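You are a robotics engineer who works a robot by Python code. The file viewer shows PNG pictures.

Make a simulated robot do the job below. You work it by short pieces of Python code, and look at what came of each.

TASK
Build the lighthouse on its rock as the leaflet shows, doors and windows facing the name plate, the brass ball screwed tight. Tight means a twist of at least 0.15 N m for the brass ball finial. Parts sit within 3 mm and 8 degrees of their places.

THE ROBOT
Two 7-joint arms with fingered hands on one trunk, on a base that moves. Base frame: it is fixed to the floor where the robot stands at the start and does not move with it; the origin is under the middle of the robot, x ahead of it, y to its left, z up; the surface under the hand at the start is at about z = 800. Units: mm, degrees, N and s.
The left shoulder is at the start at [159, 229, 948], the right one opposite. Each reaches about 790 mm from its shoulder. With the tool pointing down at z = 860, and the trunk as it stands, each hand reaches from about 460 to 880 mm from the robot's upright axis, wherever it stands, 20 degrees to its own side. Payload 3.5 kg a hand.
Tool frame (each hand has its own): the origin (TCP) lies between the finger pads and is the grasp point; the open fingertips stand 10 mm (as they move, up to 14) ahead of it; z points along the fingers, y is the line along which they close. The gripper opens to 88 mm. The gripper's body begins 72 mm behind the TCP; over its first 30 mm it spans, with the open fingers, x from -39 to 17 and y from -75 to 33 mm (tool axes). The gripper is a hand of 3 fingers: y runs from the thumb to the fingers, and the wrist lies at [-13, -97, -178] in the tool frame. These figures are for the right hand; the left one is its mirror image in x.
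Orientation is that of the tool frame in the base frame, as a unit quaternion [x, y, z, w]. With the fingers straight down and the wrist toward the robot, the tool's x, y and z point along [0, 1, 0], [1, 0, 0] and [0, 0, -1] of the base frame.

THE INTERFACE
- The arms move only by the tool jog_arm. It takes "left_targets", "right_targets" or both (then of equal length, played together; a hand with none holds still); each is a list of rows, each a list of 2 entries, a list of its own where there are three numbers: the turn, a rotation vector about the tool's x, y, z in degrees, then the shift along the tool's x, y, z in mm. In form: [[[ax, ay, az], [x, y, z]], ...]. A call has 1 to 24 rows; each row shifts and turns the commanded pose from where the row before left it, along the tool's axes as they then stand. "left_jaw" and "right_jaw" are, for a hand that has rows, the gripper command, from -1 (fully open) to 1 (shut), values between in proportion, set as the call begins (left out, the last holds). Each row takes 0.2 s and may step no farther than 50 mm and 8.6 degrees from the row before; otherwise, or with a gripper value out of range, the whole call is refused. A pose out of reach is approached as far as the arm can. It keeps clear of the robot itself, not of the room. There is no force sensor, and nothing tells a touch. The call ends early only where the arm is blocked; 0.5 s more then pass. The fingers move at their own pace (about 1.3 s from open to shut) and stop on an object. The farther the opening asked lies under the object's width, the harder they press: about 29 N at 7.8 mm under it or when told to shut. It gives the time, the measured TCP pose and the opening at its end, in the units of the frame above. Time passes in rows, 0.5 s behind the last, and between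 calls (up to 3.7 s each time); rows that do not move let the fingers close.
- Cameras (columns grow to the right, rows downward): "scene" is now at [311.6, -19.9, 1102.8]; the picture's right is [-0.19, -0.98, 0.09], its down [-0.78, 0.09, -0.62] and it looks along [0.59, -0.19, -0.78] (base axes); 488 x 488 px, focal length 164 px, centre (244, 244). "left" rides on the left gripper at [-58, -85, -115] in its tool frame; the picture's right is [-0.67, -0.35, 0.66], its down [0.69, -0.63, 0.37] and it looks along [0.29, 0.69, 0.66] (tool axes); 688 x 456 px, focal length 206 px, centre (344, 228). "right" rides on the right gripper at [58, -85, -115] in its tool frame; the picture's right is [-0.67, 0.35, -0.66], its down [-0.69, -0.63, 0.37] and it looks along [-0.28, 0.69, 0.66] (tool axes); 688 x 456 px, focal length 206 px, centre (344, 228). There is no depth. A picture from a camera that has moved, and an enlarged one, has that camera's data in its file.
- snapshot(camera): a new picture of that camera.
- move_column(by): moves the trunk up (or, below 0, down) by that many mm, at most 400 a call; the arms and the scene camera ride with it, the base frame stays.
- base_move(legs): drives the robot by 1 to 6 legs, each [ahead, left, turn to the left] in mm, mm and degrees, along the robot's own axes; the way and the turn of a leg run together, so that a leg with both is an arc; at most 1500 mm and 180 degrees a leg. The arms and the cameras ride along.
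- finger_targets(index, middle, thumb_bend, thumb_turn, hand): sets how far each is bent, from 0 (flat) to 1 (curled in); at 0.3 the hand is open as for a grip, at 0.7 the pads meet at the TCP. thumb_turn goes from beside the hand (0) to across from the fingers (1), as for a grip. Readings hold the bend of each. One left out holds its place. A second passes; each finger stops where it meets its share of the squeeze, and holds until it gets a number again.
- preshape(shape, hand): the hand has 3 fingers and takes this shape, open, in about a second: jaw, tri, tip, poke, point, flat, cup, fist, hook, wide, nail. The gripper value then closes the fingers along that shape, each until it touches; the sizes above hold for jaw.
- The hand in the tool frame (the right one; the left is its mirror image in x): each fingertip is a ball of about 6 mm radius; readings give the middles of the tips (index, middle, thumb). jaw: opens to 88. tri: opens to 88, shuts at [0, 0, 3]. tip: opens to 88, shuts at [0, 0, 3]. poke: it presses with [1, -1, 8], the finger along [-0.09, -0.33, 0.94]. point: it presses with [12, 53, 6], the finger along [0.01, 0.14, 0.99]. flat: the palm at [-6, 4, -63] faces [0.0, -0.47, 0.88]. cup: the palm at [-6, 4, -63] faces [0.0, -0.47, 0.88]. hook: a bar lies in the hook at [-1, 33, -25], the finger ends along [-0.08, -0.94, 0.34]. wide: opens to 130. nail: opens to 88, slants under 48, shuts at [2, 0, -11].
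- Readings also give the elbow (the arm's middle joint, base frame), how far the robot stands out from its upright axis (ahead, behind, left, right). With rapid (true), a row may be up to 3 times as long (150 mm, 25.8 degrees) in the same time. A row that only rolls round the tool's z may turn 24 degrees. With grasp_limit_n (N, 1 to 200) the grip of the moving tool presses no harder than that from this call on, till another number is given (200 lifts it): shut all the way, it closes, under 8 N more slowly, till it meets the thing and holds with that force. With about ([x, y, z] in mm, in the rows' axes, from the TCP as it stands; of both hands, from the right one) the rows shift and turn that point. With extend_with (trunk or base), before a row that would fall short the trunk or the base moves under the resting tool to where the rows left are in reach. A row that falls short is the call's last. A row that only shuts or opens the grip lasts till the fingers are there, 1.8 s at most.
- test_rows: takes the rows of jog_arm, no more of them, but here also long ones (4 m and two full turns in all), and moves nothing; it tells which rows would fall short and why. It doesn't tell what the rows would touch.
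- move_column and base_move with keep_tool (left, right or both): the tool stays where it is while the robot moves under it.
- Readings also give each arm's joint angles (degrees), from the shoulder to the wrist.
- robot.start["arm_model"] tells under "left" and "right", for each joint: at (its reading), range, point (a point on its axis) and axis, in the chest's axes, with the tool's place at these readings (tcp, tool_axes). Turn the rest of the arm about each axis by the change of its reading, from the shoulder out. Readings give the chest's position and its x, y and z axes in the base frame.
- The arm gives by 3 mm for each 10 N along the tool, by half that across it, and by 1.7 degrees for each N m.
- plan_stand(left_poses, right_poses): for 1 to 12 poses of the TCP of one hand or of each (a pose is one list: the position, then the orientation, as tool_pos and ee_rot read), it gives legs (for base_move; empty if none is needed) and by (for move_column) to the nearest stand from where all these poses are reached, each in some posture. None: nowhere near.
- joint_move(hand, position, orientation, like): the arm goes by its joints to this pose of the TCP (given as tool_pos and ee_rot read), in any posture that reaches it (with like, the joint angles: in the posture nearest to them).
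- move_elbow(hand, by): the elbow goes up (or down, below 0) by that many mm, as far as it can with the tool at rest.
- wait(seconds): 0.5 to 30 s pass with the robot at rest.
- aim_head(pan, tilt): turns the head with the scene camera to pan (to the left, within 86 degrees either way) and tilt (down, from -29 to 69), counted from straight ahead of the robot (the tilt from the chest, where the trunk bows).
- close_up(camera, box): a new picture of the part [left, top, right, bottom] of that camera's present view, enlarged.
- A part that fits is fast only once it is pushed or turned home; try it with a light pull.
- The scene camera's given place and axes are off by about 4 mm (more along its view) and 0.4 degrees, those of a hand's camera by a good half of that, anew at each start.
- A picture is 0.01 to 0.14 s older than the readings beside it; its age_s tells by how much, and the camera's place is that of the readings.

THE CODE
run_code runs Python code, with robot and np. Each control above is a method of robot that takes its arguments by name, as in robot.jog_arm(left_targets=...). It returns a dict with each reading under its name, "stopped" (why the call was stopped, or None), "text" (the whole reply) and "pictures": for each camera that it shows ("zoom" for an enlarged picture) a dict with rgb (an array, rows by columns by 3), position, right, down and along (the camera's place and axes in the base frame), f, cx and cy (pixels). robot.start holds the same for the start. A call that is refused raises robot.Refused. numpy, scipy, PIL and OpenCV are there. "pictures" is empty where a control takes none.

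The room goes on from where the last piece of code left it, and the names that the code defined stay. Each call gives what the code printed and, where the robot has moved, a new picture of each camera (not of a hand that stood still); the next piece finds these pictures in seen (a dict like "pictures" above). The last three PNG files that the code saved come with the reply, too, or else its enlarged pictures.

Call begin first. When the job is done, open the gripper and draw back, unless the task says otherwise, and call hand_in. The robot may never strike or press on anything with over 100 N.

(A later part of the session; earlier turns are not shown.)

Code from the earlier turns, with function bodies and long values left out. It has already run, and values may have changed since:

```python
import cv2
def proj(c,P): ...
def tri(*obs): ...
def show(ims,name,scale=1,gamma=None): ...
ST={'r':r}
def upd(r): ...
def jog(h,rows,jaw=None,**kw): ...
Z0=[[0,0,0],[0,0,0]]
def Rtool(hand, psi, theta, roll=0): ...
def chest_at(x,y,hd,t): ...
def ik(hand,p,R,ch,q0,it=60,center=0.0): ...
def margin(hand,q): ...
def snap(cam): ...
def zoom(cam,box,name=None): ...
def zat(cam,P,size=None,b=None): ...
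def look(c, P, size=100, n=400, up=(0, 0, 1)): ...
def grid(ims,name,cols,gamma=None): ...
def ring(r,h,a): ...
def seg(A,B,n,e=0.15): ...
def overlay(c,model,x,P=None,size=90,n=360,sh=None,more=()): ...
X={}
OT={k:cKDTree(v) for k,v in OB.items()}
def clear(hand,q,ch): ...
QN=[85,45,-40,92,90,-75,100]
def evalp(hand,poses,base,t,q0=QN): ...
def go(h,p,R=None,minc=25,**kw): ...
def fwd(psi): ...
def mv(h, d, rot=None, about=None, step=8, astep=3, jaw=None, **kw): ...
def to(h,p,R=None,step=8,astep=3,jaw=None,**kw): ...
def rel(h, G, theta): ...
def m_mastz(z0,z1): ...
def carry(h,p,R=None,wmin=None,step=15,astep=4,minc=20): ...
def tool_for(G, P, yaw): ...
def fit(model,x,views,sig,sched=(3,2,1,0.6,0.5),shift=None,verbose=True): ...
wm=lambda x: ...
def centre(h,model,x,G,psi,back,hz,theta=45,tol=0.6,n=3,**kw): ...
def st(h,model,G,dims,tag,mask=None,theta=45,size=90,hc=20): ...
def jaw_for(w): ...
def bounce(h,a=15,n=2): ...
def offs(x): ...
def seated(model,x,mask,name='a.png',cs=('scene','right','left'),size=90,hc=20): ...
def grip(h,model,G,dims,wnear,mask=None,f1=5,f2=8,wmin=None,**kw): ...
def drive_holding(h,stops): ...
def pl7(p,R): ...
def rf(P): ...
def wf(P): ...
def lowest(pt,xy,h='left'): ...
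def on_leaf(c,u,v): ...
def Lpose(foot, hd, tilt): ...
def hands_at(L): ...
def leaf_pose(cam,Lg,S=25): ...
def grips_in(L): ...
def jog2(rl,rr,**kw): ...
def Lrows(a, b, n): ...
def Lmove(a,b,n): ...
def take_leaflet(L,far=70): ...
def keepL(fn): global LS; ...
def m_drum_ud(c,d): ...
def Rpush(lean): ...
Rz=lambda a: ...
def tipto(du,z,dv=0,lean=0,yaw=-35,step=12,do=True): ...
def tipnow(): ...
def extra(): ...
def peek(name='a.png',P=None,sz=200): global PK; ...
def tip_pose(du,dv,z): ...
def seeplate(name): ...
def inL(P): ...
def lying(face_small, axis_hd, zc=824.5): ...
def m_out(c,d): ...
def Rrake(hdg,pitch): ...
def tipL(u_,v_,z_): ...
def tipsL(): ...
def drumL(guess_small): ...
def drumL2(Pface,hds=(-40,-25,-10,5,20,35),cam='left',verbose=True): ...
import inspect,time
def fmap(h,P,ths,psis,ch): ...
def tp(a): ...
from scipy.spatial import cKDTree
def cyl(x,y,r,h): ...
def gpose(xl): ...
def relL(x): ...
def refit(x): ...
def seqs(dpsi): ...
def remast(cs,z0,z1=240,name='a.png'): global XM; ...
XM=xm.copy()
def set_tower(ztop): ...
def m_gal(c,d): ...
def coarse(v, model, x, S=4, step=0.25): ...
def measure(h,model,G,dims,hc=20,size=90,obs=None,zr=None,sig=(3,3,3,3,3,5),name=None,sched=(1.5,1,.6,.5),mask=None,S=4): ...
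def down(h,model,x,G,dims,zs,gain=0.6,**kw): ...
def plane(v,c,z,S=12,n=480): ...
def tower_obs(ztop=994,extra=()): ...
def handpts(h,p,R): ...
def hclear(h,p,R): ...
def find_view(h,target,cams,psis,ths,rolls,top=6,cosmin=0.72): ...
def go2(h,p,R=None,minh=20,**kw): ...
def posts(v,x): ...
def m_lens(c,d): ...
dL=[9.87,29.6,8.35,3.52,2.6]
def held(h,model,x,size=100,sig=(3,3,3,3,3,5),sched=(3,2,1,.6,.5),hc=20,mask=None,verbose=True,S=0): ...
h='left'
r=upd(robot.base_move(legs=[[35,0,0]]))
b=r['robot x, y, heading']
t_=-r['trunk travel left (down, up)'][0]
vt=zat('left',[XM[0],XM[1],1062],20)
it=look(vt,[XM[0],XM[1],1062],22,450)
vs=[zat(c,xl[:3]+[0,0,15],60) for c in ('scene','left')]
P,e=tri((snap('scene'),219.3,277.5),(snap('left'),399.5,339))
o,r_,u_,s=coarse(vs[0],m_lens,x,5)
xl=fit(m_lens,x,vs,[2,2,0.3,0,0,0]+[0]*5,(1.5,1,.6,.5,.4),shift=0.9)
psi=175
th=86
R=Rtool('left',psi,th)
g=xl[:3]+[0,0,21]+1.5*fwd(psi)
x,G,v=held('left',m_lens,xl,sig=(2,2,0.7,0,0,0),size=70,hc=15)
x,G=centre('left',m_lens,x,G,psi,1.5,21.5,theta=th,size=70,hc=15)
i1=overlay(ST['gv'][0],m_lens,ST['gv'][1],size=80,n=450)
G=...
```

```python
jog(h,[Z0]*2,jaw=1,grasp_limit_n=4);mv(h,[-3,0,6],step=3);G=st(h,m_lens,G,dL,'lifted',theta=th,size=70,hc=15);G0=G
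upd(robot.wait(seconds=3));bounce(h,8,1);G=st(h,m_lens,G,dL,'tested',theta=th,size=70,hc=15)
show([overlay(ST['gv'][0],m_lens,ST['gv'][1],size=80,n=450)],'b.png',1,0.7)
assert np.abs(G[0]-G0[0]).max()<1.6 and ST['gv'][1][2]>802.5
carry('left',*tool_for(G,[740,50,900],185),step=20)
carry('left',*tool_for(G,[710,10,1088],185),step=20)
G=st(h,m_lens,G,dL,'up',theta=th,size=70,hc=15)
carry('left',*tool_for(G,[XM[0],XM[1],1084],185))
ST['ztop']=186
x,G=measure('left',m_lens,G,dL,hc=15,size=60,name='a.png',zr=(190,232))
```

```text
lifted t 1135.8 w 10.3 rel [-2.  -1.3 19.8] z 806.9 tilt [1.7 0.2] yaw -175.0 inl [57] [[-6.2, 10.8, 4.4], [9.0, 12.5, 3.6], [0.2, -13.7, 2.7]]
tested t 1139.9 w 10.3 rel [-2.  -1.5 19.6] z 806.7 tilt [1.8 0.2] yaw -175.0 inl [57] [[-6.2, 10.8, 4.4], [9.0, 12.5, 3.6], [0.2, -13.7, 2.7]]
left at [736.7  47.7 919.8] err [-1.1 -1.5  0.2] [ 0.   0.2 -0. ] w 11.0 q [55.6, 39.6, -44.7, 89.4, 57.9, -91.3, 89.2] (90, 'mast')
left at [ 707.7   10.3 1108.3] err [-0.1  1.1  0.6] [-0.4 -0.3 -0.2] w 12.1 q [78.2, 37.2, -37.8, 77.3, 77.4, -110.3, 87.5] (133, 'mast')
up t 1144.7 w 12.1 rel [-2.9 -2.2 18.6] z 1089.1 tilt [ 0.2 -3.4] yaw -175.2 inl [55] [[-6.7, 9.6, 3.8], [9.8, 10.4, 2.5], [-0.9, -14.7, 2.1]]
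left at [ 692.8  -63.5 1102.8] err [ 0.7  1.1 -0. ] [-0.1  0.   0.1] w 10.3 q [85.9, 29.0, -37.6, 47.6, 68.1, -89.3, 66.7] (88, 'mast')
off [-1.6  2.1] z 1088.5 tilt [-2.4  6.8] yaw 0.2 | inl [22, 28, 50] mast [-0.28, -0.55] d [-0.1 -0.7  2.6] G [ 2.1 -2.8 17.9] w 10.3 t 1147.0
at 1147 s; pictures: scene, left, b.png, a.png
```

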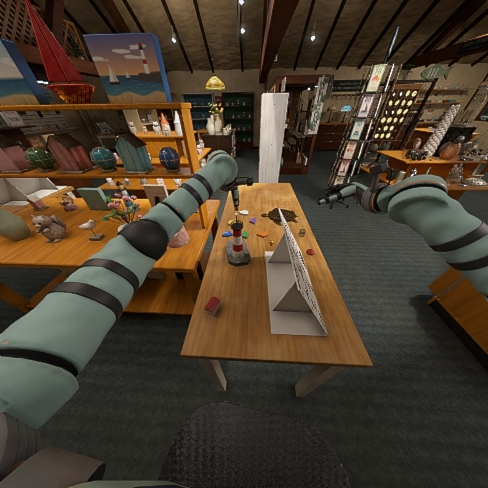

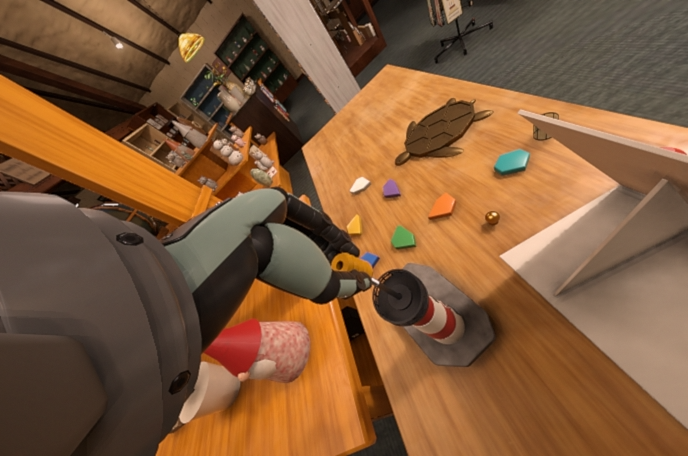

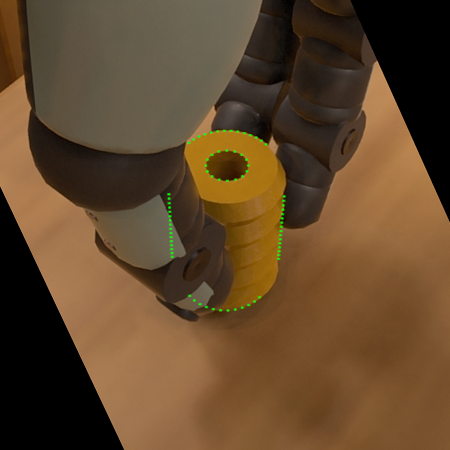

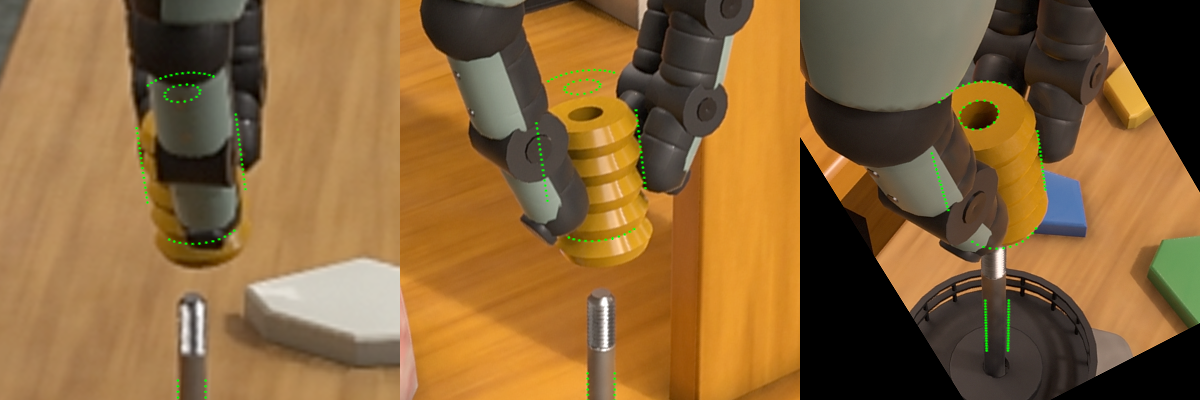

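```python
def measure2(h,model,x,hc=15,size=60,obs=None,zr=(190,232),name=None,S=2.2,sig=(2,2,2,4,4,0),hand=True):
    # as measure, but starts from a predicted pose x and leans on the observers
    obs=obs or ('scene','right' if h=='left' else 'left');x=np.array(x,float);mm=m_mastz(*zr);vs=[];ms=[];A=[np.eye(3)/2.0];b=[np.zeros(3)]
    for c in obs:
        v=zat(c,x[:3]+[0,0,hc-15],size+30)
        fit(mm,XM,[v],[0]*10,(2,1,.6,.5),shift=[1.0],verbose=False);vs.append(dict(v,position=v['position']+ST['sh'][0]));ms.append(ST['inl'][0])
        o,r,u,s=coarse(vs[-1],model,x,S);k=0.3 if c=='scene' else 0.8;A+=[r[None]/0.2,u[None]/k];b+=[[o[0]/0.2],[o[1]/k]]
    d=np.linalg.lstsq(np.vstack(A),np.concatenate(b),rcond=None)[0];x[:3]+=d;shift=[[0,0,0.2 if c=='scene' else 1.0] for c in obs]
    vh=zat(h,x[:3]+[0,0,hc],size)
    if hand:
        o,r,u,s=coarse(vh,model,x,3.5);vh=dict(vh,position=vh['position']-o[0]*r-o[1]*u);vs.append(vh);shift.append(1.5)
    x=fit(model,x,vs,list(sig)+[0]*(len(x)-6),(1.5,1,.6,.5,.4),shift=shift,verbose=False);sh=ST['sh'].copy()
    print('off',x[:2]-XM[:2],'z',round(x[2],1),'tilt',x[3:5],'| inl',ST['inl'],'mast inl',ms,'d',d,'w',ST['r'][h+'_gripper_width'],'t',ST['r']['time'])
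    ST['mv']=(vs,sh,mm)
    if name: grid([overlay(v,model,x,x[:3]+[0,0,hc-10],size+20,400,s,more=[(mm,XM)]) for v,s in zip(vs,sh)],name,3,0.8)
    return x
x=measure2('left',m_lens,x-np.r_[0,0,5.2,np.zeros(8)],name='a.png')
```

```text
off [-1.8  1.8] z 1084.3 tilt [-2.7  6.9] | inl [10, 37, 47] mast inl [23, 33] d [-0.4 -0.5  1.6] w 10.3 t 1147.0
at 1147 s; pictures: a.png
```

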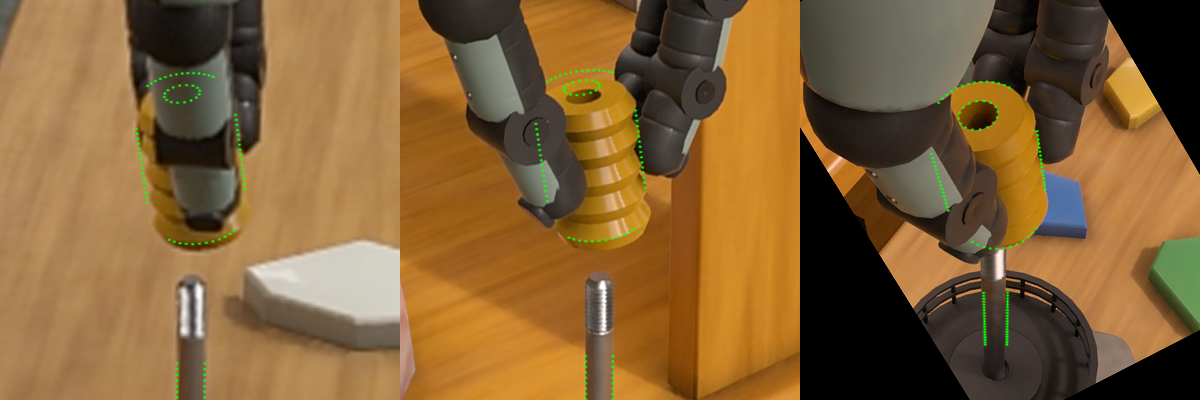

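```python
def m_lens(c,d):
    r,h,rt,rh=d[:4];a0=np.arctan2(c[1],c[0]);A=np.linspace(0,2*np.pi,20,endpoint=False);p=h/5
    E=[ring(rh,h,A),ring(rt,h,a0+np.linspace(-1.2,1.2,10))]
    el=np.degrees(np.arctan2(c[2]-h,np.hypot(c[0],c[1])));lim=np.degrees(np.arctan2(p/2,r-rt))
    E+=[ring(rt,h,a0+np.pi+np.linspace(-1.1,1.1,16)),ring(rt,0,a0+np.linspace(-0.9,0.9,16))] if el<lim else [ring(r,h-p/2,a0+np.pi+np.linspace(-1.1,1.1,16)),ring(r,p/2,a0+np.linspace(-0.9,0.9,16))]
    for k in range(5): E.append(ring(r,(k+.5)*p,a0+np.array([-1.7,-1.57,-1.44,-1.3,1.3,1.44,1.57,1.7])))
    return E
m_lens.round=True;m_lens.S=3
x=measure2('left',m_lens,x-np.r_[0,0,1.7,np.zeros(8)],name='a.png',S=1.2)
```

```text
off [-2.8  1.8] z 1082.9 tilt [-2.9  7.6] | inl [43, 79, 68] mast inl [24, 33] d [-0.3 -0.4 -0.5] w 10.3 t 1147.0
at 1147 s; pictures: a.png
```

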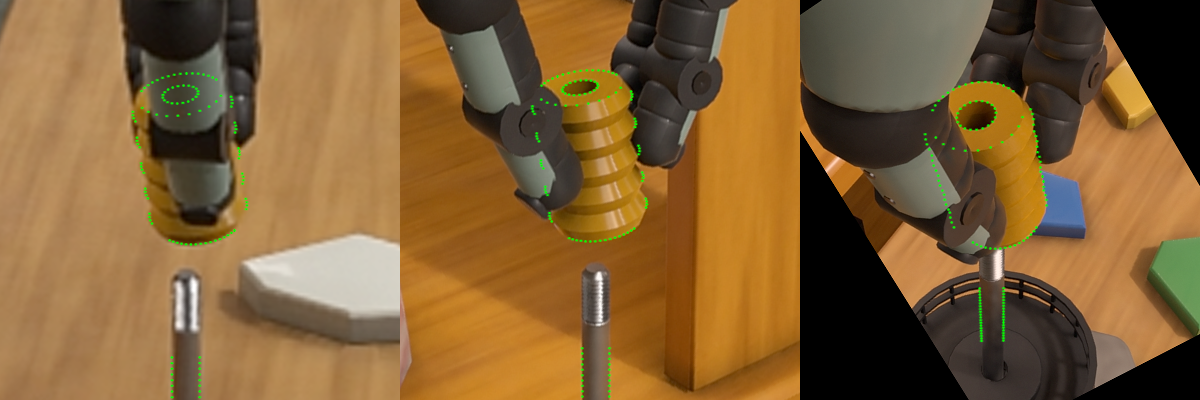

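```python
def step_to(h,model,x,z,gain=1.0,step=4,tilt=True,off=(0,0),**kw):
    d=np.r_[(XM[:2]+off-x[:2])*gain,z-x[2]];rot=-np.r_[x[3:5],0]*gain*tilt
    mv(h,d,rot,about=x[:3],step=step,astep=2);xp=x.copy();xp[:3]+=d;xp[3:5]+=rot[:2]
    return measure2(h,model,xp,**kw)
x=step_to('left',m_lens,x,1075,name='a.png',S=2.4)
if offs(x)[0]>0.8 or offs(x)[1]>2: x=step_to('left',m_lens,x,1073,gain=0.8,name='b.png',S=2.2)
```

```text
off [ 2.5 -1.4] z 1074.8 tilt [ 1.9 -3.4] | inl [28, 58, 64] mast inl [24, 33] d [ 0.8 -2.4 -0.7] w 9.8 t 1149.0
off [1.  1.4] z 1073.9 tilt [ 1.2 -4. ] | inl [32, 80, 78] mast inl [22, 32] d [0.2 0.1 0.2] w 11.4 t 1150.5
at 1151 s; pictures: scene, left, a.png, b.png
```

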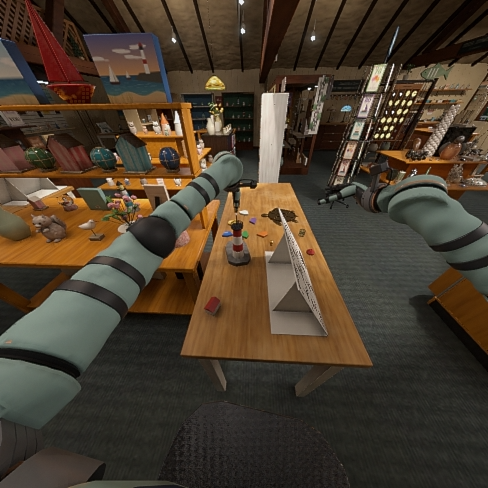

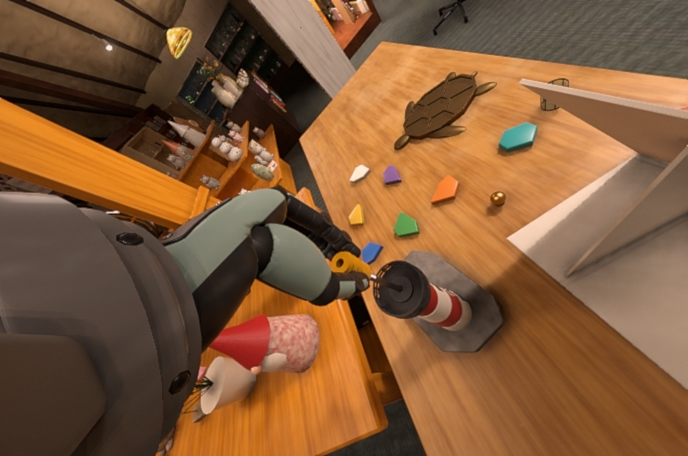

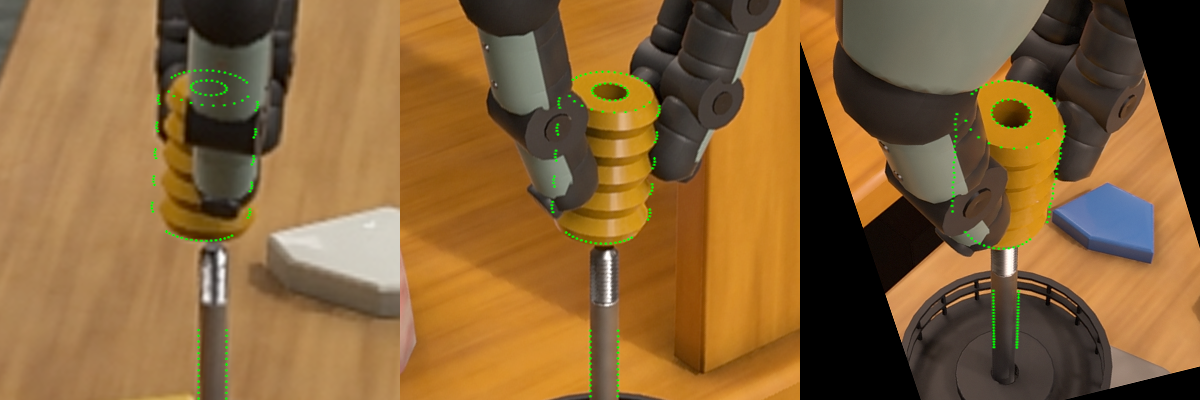

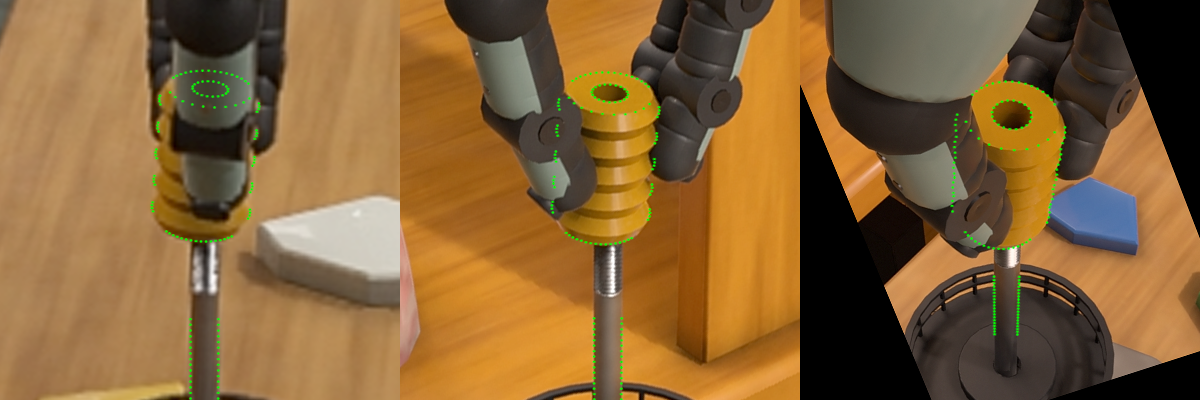

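```python
for i in range(3):
    x=step_to('left',m_lens,x,1072,gain=0.8,tilt=False,name='a.png',S=2.2)
    if offs(x)[0]<0.9: break
if offs(x)[0]<1.2:
    x=step_to('left',m_lens,x,1064,gain=0.6,tilt=False,step=2.5,name='b.png',S=2.2)
```

```text
off [-1.4 -0. ] z 1071.8 tilt [ 1.2 -4. ] | inl [45, 80, 78] mast inl [20, 33] d [-1.3 -0.5 -0.2] w 11.4 t 1151.2
off [ 1.1 -0. ] z 1072.4 tilt [ 0.2 -4.2] | inl [31, 79, 76] mast inl [22, 33] d [1.2 0.1 0.2] w 10.2 t 1151.8
off [-0.3 -0.5] z 1071.2 tilt [ 0.2 -4. ] | inl [36, 77, 78] mast inl [23, 34] d [-0.3 -0.4 -0.7] w 10.2 t 1152.3
off [0.2 0.6] z 1064.2 tilt [ 0.1 -4.1] | inl [41, 76, 77] mast inl [20, 33] d [0.2 0.8 0.2] w 10.2 t 1153.2
at 1153 s; pictures: scene, left, a.png, b.png
```

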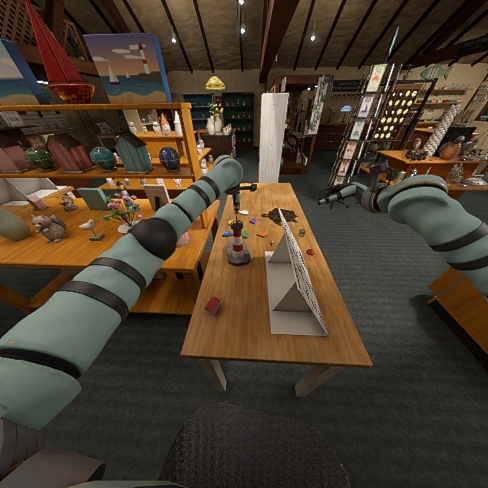

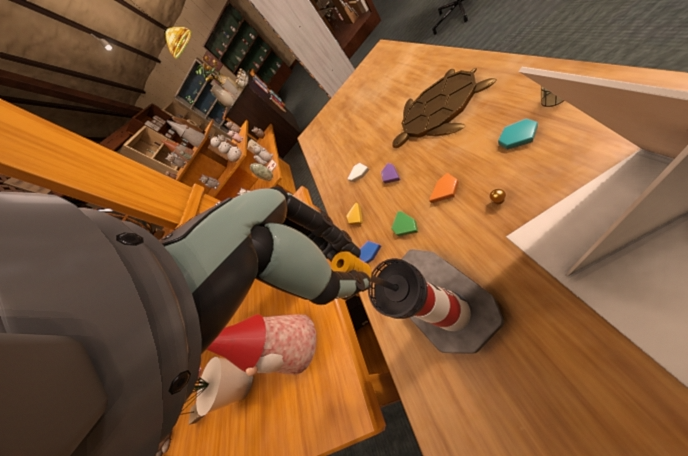

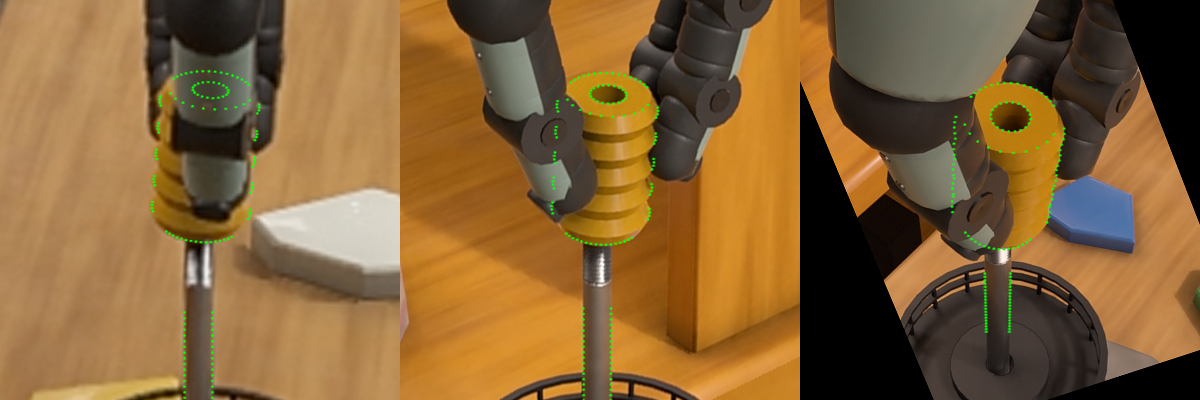

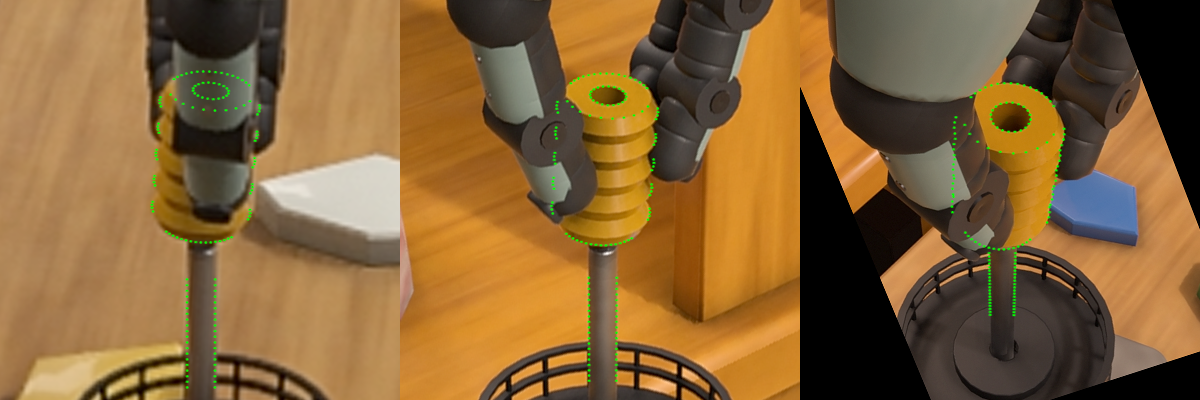

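```python
x=step_to('left',m_lens,x,1056,gain=0.8,step=3,S=2.2)
for z,zr in ((1042,(186,212)),(1024,(228,242)),(1010,(212,228))):
    if abs(x[2]-z)>22: break
    x=step_to('left',m_lens,x,z,gain=0.5,step=4,S=2.2,name='a.png',zr=(186,228))
    if abs(x[2]-z)>2.5: break
```

```text
off [-0.3 -0.3] z 1057.1 tilt [ 0.3 -0.7] | inl [45, 79, 75] mast inl [21, 34] d [-0.6 -0.6  1.2] w 10.2 t 1154.1
off [ 0.1 -0. ] z 1042.2 tilt [-0.1  0.1] | inl [48, 80, 78] mast inl [13, 21] d [0.5 0.2 0.5] w 10.2 t 1155.4
off [ 0.7 -2.3] z 1022.7 tilt [0.9 1.6] | inl [20, 59, 71] mast inl [8, 25] d [ 1.1 -2.3 -1.5] w 9.7 t 1156.8
off [-0.8 -0.3] z 1010.5 tilt [0.6 0.6] | inl [35, 73, 67] mast inl [6, 14] d [-1.5  1.1 -0.1] w 9.6 t 1158.0
at 1158 s; pictures: scene, left, a.png
```

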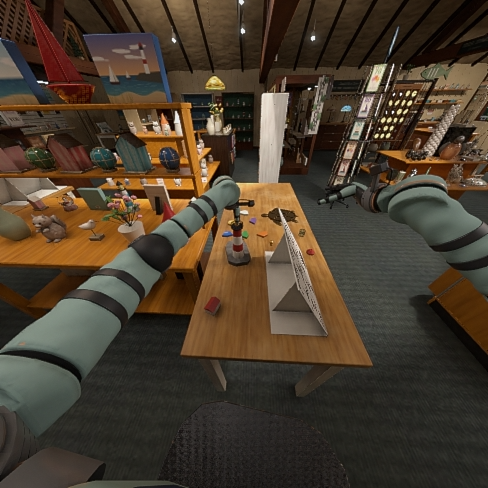

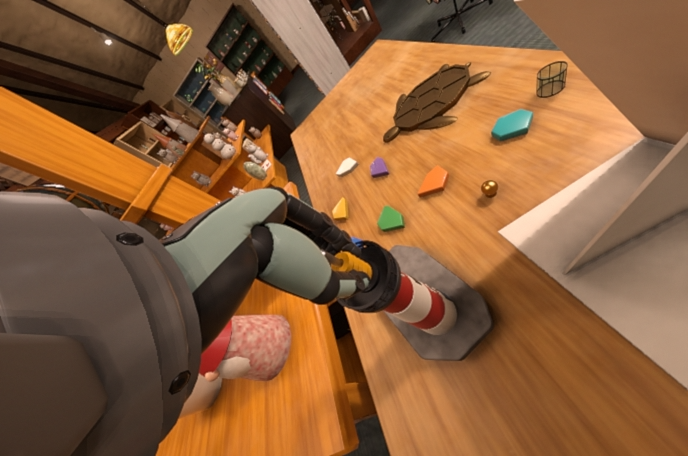

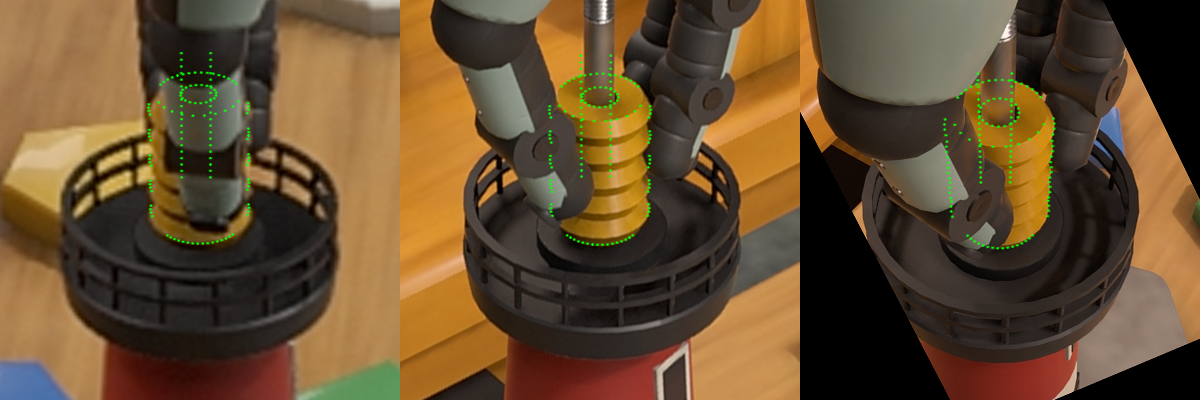

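```python
mv('left',[0.4,0,-3.5],step=2)
jog('left',[Z0],jaw=jaw_for(36))
mv('left',[0,0,30],step=6);mv('left',[0,0,35],step=10);mv('left',[60,45,10],step=15);upd(robot.wait(seconds=0.5))
x=measure2('left',m_lens,np.r_[XM[:2],1006.5,0,0,185,dL],name='a.png',zr=(212,228),S=1.5);X['lens_seated']=x
```

```text
off [0.  0.6] z 1008.1 tilt [0.  0.1] | inl [53, 92, 90] mast inl [28, 40] d [0.1 0.7 1.9] w 35.2 t 1165.6
at 1166 s; pictures: scene, left, a.png
```

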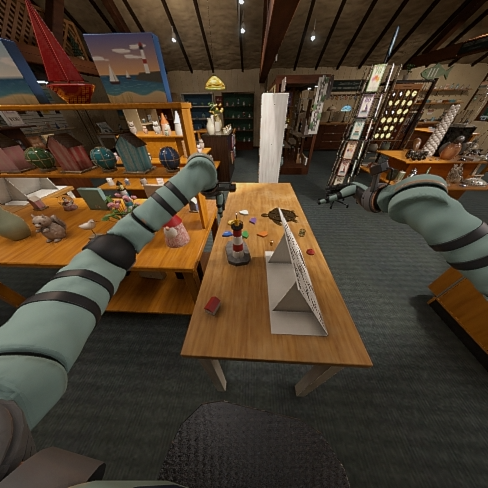

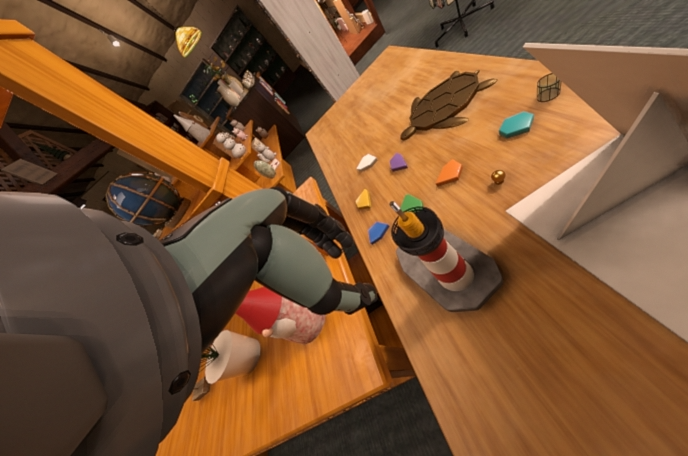

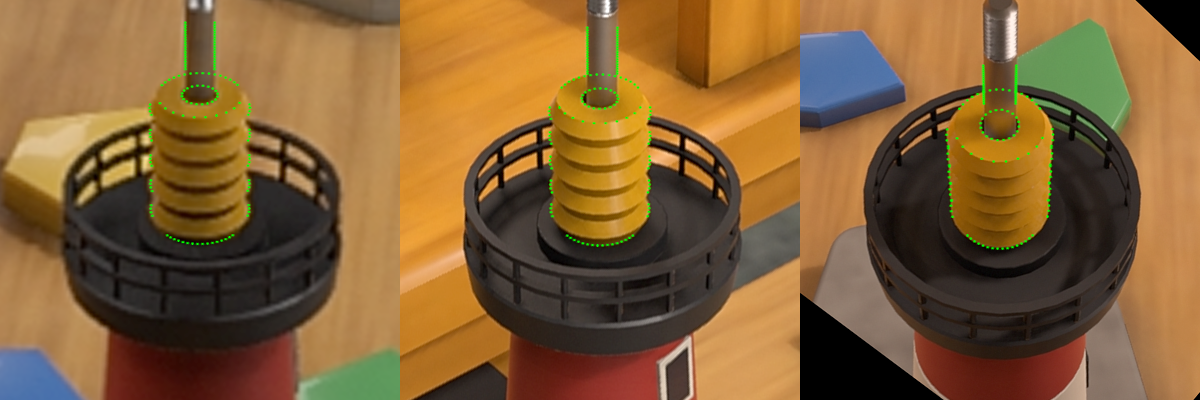

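```python
tower_obs(994,[(28,995),(28,1014),(10,1036)])
OTc=OT['cottage']
go2('left',[830,90,1050],Rtool('left',150,70),step=25,jaw=-1)
o=find_view('left',[806,193,820],[(930,120,930),(940,160,950)],range(60,220,20),(30,50,70),(0,),top=4)
```

```text
left at [ 828.9   91.4 1048.8] err [-1.1  1.4 -1.2] rot err [0.2 0.3 0.1] w 81.0 q [45.2, 58.2, -16.6, 100.9, 100.6, -89.2, 54.0] elbow [1124.2, 330.2, 1094.1]
   clearance (212, 'mast')
at 1168 s; pictures: scene, left
```

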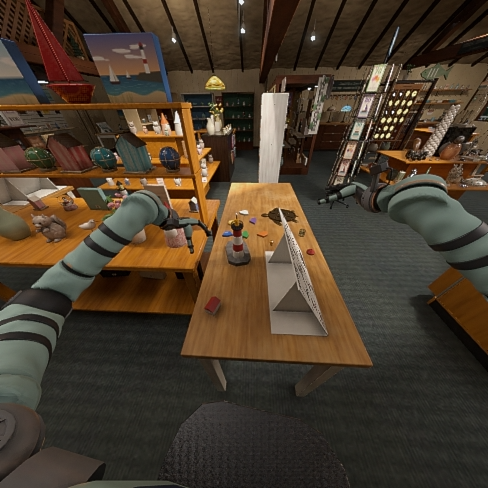

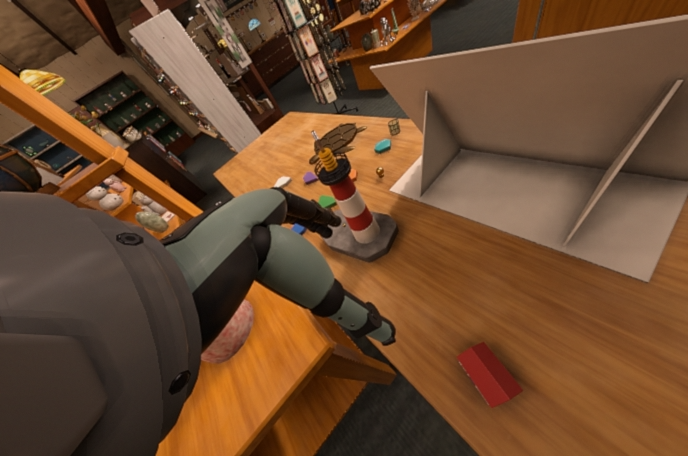

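```python
Rc=Rtool('left',60,80)
go2('left',[815,150,960],Rtool('left',100,80),step=25)
go2('left',[806,193,880]+fwd(-30)*10-fwd(60)*30,Rc,step=20);upd(robot.wait(seconds=0.5))
vs=[zat(c,[806,193,822],90) for c in ('scene','left')]
vv=[look(v,[806,193,822],90,600) for v in vs];show(vv,'a.png',1,0.7)
```

```text
left at [816.7 151.8 960.6] err [1.7 1.8 0.6] rot err [ 0.3 -0.2 -0.2] w 81.0 q [41.2, 50.0, -20.0, 95.2, 117.8, -99.1, 3.0] elbow [1099.6, 335.0, 1052.3]
   clearance (169, 'cottage')
left at [800.3 162.2 881.5] err [0.6 0.2 1.5] rot err [-0.1  0.  -0.1] w 81.0 q [48.4, 37.7, -28.9, 72.4, 130.7, -120.6, -30.1] elbow [1026.1, 310.1, 1036.1]
   clearance (91, 'cottage')
at 1177 s; pictures: scene, left, a.png
```

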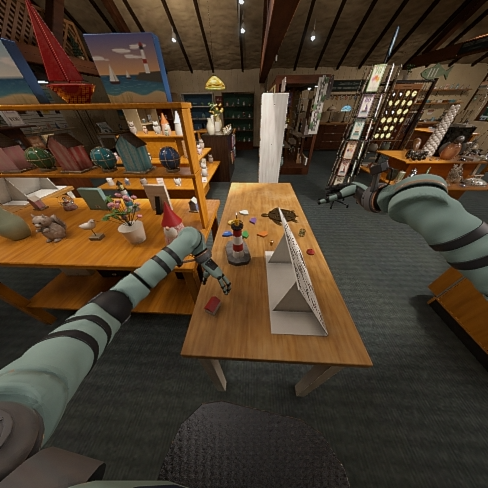

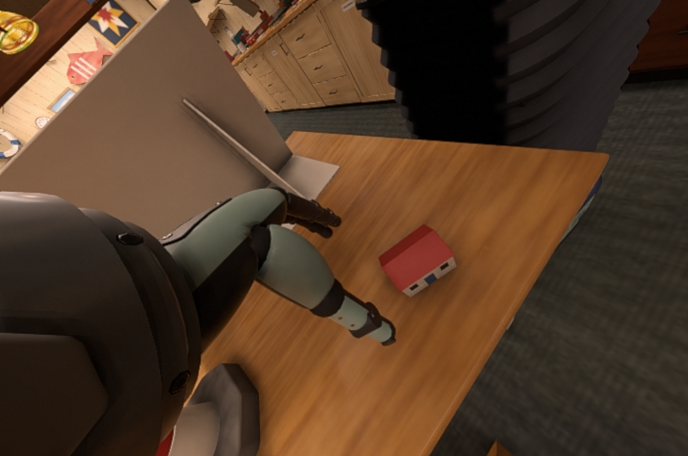

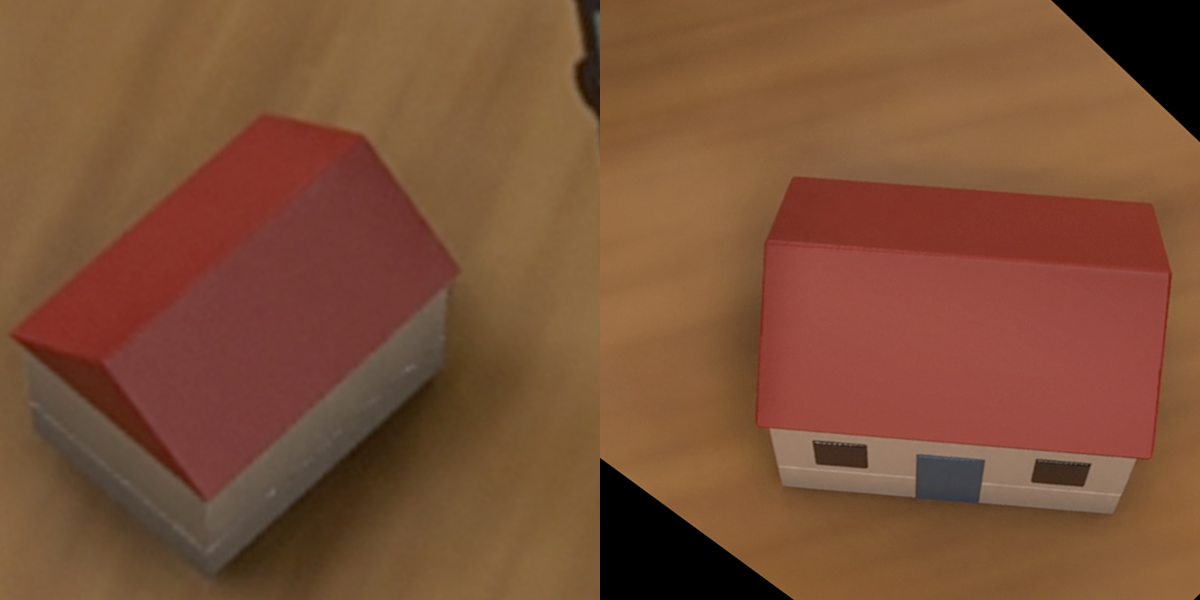

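```python
def m_cot(c,d):
    a,b,Hw,ar,br,Hr=d[:6];E=[]
    nr=lambda s:np.array([s*(Hr-Hw),0,ar])
    vr={s:nr(s)@(c-[s*ar,0,Hw])>0 for s in(-1,1)};vg={t:t*c[1]>br for t in(-1,1)}
    if vr[1] or vr[-1]: E.append(seg([0,-br,Hr],[0,br,Hr],14,0.06))
    for s in(-1,1):
        if vr[s]: E.append(seg([s*ar,-br,Hw],[s*ar,br,Hw],14,0.06))
        for t in(-1,1):
            if vr[s] or vg[t]: E.append(seg([s*ar,t*br,Hw],[0,t*br,Hr],8,0.1))
    el=(c[2]-Hw)/np.hypot(c[0],c[1])
    for s in(-1,1):
        if (s*c[0]-a)*Hw>(ar-a+1.5)*(c[2]): E.append(seg([s*a,-b,0],[s*a,b,0],14,0.06))
        if (s*c[1]-b)*Hw>(br-b+1.5)*(c[2]): E.append(seg([-a,s*b,0],[a,s*b,0],10,0.06))
        if vg[s]: E.append(seg([-ar,s*br,Hw],[ar,s*br,Hw],8,0.1))
        for t in(-1,1):
            fa=(s*c[0]-a)*Hw*0.4>(ar-a)*c[2];fb=(t*c[1]-b)*Hw*0.4>(br-b)*c[2]
            if fa!=fb: E.append(seg([s*a,t*b,1],[s*a,t*b,Hw*0.55],5,0.05))
    return E
C=[tri((vv[0],*p),(vv[1],*q))[0] for p,q in [((10,334),(552,458)),((265,115),(157,425)),((106,361),(570,270)),((362,135),(166,241)),((206,499),(553,204)),((460,270),(193,177))]]
C=np.array(C);print(C);cc=C[[0,1,4,5]].mean(0);dv=C[0]+C[1]-C[4]-C[5];yaw=np.degrees(np.arctan2(dv[1],dv[0]));print(cc,yaw)
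ar=np.linalg.norm(dv)/4;br=np.linalg.norm(C[2]-C[3])/2
xc=fit(m_cot,np.r_[cc[:2],800.8,0,0,yaw,ar-2,br-2,cc[2]-800.8,ar,br,C[2:4,2].mean()-800.8],vs,[2,2,0.3,0,0,3,2,2,2,2,2,2],(2,1.5,1,.6,.5,.4),shift=0.8)
show([overlay(v,m_cot,xc,xc[:3]+[0,0,20],90,600,s) for v,s in zip(vs,ST['sh'])],'a.png',1,0.7)
```

```text
[[845.5 212.5 828.1]
 [818.2 165.5 827.7]
 [827.5 222.6 844. ]
 [800.6 175.7 843.5]
 [810.3 232.9 828.5]
 [783.1 185.9 828.3]]
[814.3 199.2 828.1] -30.061479299949227
[814.13, 199.53, 800.76, 0.0, 0.0, -30.04, 18.85, 25.74, 27.76, 20.59, 27.2, 43.25] sd [0.13, 0.22, 0.28, 0.08, 0.08, 0.06, 0.18, 0.04, 0.04, 0.19] inl [110, 91] of 116 rms 0.07
at 1177 s; pictures: a.png
```

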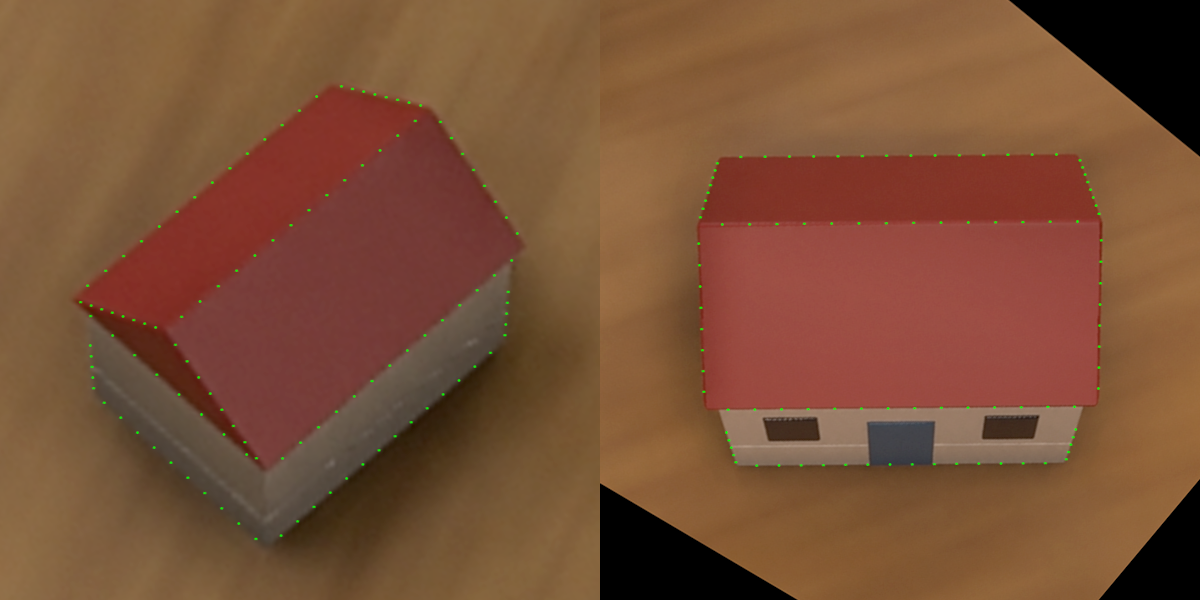

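```python
dC=xc[6:].tolist();X['cot']=xc
b=snap('scene');z=zoom('scene',[200,190,330,270]);show([z],'a.png',2)
# top view of the table from this picture
def topview(v,x0=200,x1=900,y0=-650,y1=100,z=804,s=1.2):
    ys=np.arange(y1,y0,-1/s);xs=np.arange(x1,x0,-1/s);P=np.stack(np.broadcast_arrays(xs[:,None],ys[None,:],z),-1);uv=(proj(v,P.reshape(-1,3))-0.5).reshape(len(xs),len(ys),2).astype(np.float32)
    im=cv2.remap(v['rgb'],uv[...,0],uv[...,1],cv2.INTER_CUBIC).copy()
    for xx in range(int(x0//100+1)*100,int(x1),100): cv2.line(im,(0,int((x1-xx)*s)),(im.shape[1],int((x1-xx)*s)),(255,255,255),1);cv2.putText(im,str(xx),(2,int((x1-xx)*s)-3),0,0.45,(255,255,255))
    for yy in range(int(y0//100+1)*100,int(y1),100): cv2.line(im,(int((y1-yy)*s),0),(int((y1-yy)*s),im.shape[0]),(255,255,255),1);cv2.putText(im,str(yy),(int((y1-yy)*s)+2,14),0,0.45,(255,255,255))
    return im
show([topview(zoom('scene',[190,180,340,290]))],'b.png')
```

```text
at 1181 s; pictures: a.png, b.png
```

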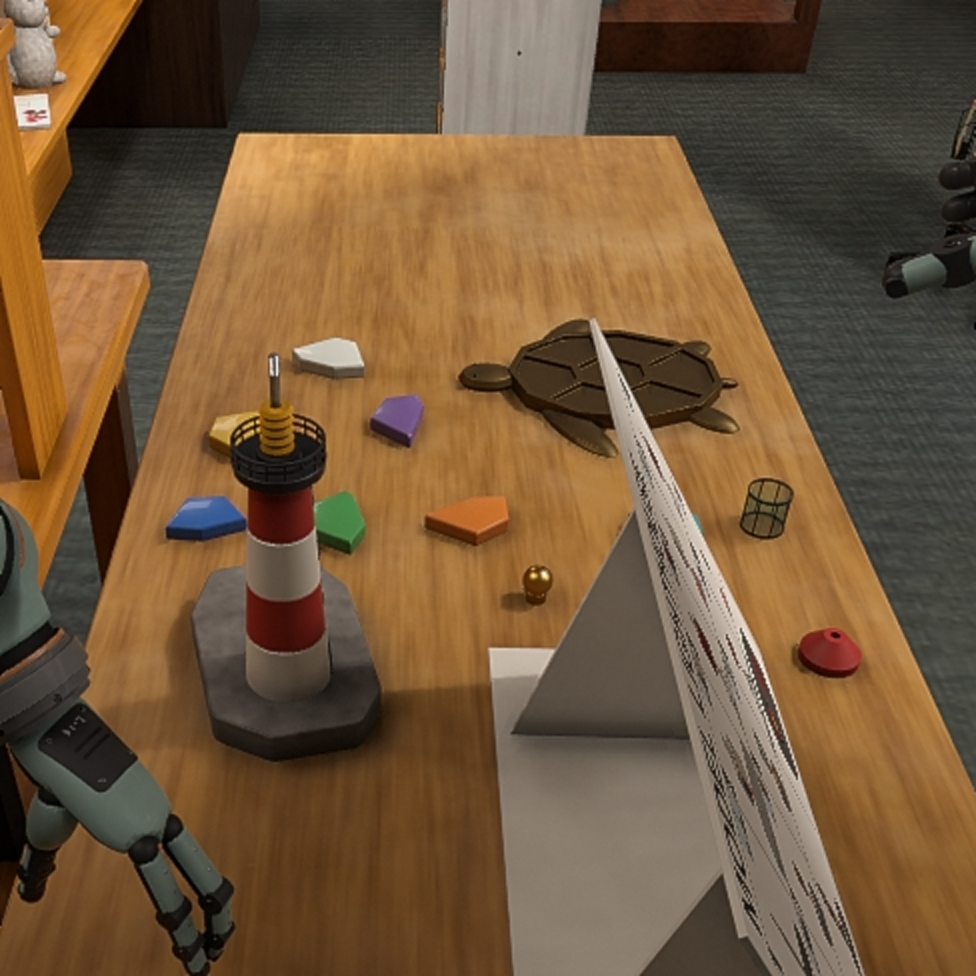

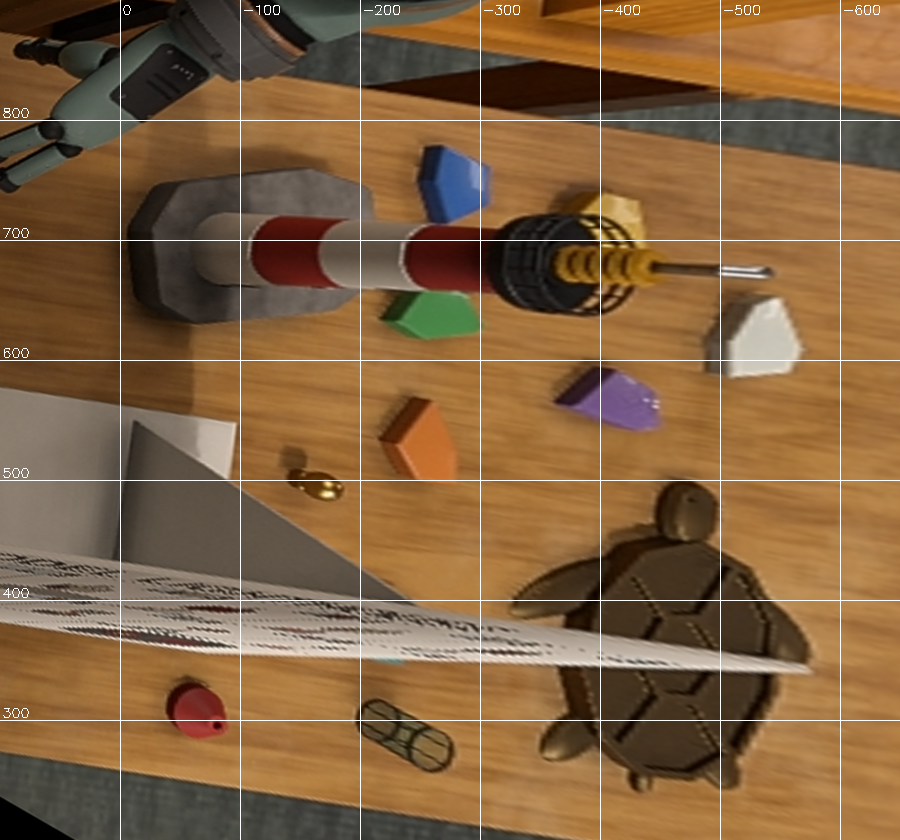

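```python
GEMS={'blue':(748,-275),'green':(642,-260),'orange':(533,-250),'purple':(568,-405),'white':(620,-528),'yellow':(715,-405),'teal':(385,-215)}
OT['gems']=cKDTree(np.array(sum([cyl(x_,y_,33,13) for x_,y_ in GEMS.values()],[])+cyl(370,-460,110,20)+cyl(460,-470,40,20)))
TC=np.array([[315,435],[910,341],[658,-1250],[63,-1160]],float)
def table_gap(b):
    # least distance from the rounded base outline to the table top's outline
    A=np.radians(np.arange(0,360,5));P=np.c_[np.sign(np.cos(A))*190+60*np.cos(A),np.sign(np.sin(A))*140+60*np.sin(A)]
    P=np.vstack([P,[[250,s] for s in range(-140,141,20)],[[s,200] for s in range(-190,191,20)],[[s,-200] for s in range(-190,191,20)]])
    c,s=np.cos(np.radians(b[2])),np.sin(np.radians(b[2]));W=P@np.array([[c,s],[-s,c]])+b[:2]
    return min(-cv2.pointPolygonTest(TC.astype(np.float32),(float(p[0]),float(p[1])),True) for p in W)
print([round(table_gap(np.array(b))) for b in [(743.4,672,-105.8),(770.9,672.8,-122.3),(661.7,676.7,-97),(0,0,0)]])
OT.pop('cottage')
Ps=[(xc[:3]+[0,0,90],Rtool('right',240,65)),(xc[:3]+[0,0,18],Rtool('right',240,65))]
for b in [(900,690,-106),(950,680,-106),(1000,680,-110),(1050,680,-115),(1100,650,-125)]:
    print(b,round(table_gap(np.array(b))),[(a[1],int(a[0][3]),a[2],a[0].astype(int).tolist()) for a in evalp('right',Ps,b,268)])
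```

```text
[36, 16, 38, -26]
(900, 690, -106) 83 [(-99, 75, (115, 'table'), [38, -21, -23, 75, 3, -132, 170]), (-99, 65, (53, 'table'), [37, -21, -22, 65, 0, -121, 170])]
(950, 680, -106) 87 [(-99, 77, (117, 'table'), [37, -21, -19, 77, 0, -136, 170]), (-99, 68, (53, 'table'), [35, -21, -17, 68, -4, -124, 170])]
(1000, 680, -110) 100 [(-99, 73, (121, 'table'), [41, -21, -16, 73, 1, -136, 170]), (-99, 63, (54, 'table'), [39, -21, -15, 63, -5, -123, 170])]
(1050, 680, -115) 116 [(-99, 66, (123, 'table'), [46, -21, -13, 66, 1, -134, 170]), (-99, 54, (54, 'table'), [45, -21, -13, 54, -5, -120, 170])]
(1100, 650, -125) 112 [(-99, 62, (124, 'table'), [49, -21, -20, 62, 6, -132, 170]), (-99, 50, (54, 'table'), [47, -21, -20, 50, 0, -117, 170])]
at 1181 s; pictures: none, as the robot has not moved
```

```python
def psirange(hh,P,th,b,t_,psis=range(-60,200,15),mm=10,mc=15):
    ch=chest_at(*b,t_);ok=[]
    for ps in psis:
        q,o=ik(hh,np.array(P,float),Rtool(hh,ps,th),ch,QN if not ok or ok[-1][0]!=ps-psis.step else ok[-1][1],it=35,center=20)
        if o and margin(hh,q)>mm and clear(hh,q,ch)[0]>mc: ok.append((ps,q))
    return [p for p,q in ok]
t0=time.time()
for b in [(-60,-150,20),(-75,-250,20),(-70,-200,35),(-60,-100,35),(-60,-200,50),(-50,-100,50)]:
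    print(b,round(table_gap(np.array(b))))
    for t_ in (230,320):
        print('  t',t_,'45:',psirange('right',[XM[0],XM[1],1090],45,b,t_),' 85:',psirange('right',[XM[0],XM[1],1090],85,b,t_))
print(time.time()-t0)
```

```text
(-60, -150, 20) -15
  t 230 45: [15, 30, 45, 60, 75, 90, 105]  85: [75, 90, 105, 120]
  t 320 45: [30, 45, 60, 75, 90]  85: []
(-75, -250, 20) -16
  t 230 45: [45, 60, 75, 90]  85: []
  t 320 45: []  85: []
(-70, -200, 35) -13
  t 230 45: [15, 30, 45, 60, 75, 90, 105, 120]  85: [60, 75, 90, 105, 120, 135, 150]
  t 320 45: [15, 30, 45, 60, 75, 90, 105]  85: [75, 90, 105, 120, 135]
(-60, -100, 35) -7
  t 230 45: [-15, 0, 15, 30, 45, 60, 75, 90, 105, 120, 135]  85: [15, 30, 45, 60, 75, 90, 105, 120, 135, 150, 165]
  t 320 45: [0, 15, 30, 45, 60, 75, 90, 105, 120]  85: [30, 45, 60, 75, 90, 105, 120, 135, 150]
(-60, -200, 50) -7
  t 230 45: [0, 15, 30, 45, 60, 75, 90, 105, 120, 135]  85: [30, 45, 60, 75, 90, 105, 120, 135, 150, 165, 180]
  t 320 45: [0, 15, 30, 45, 60, 75, 90, 105, 120, 135]  85: [30, 45, 60, 75, 90, 105, 120, 135, 150, 165]
(-50, -100, 50) -1
  t 230 45: [-15, 0, 15, 30, 45, 60, 75, 90, 105, 120, 135, 150]  85: [45, 60, 75, 90, 105, 120, 135, 150, 165, 180, 195]
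  t 320 45: [-15, 0, 15, 30, 45, 60, 75, 90, 105, 120, 135]  85: [30, 45, 60, 75, 90, 105, 120, 135, 150, 165, 180]
21.531513452529907
at 1181 s; pictures: none, as the robot has not moved
```

```python
OT['cottage']=cKDTree(np.array(cyl(814,199.5,30,44)))
go2('left',[795,170,900],Rtool('left',60,50),step=20);upd(robot.wait(seconds=0.5))
a=snap('left');b=snap('scene');show([a],'a.png',2,0.55);show([b['rgb'][340:,100:400]],'b.png',4,0.55)
```

```text
left at [792.3 168.5 897.6] err [-2.7 -1.5 -2.4] rot err [ 0.  -0.1  0.1] w 81.0 q [68.4, 25.7, -45.8, 29.5, 165.0, -153.2, -7.8] elbow [925.4, 272.3, 1091.5]
   clearance (64, 'mast')
at 1188 s; pictures: scene, left, a.png, b.png
```

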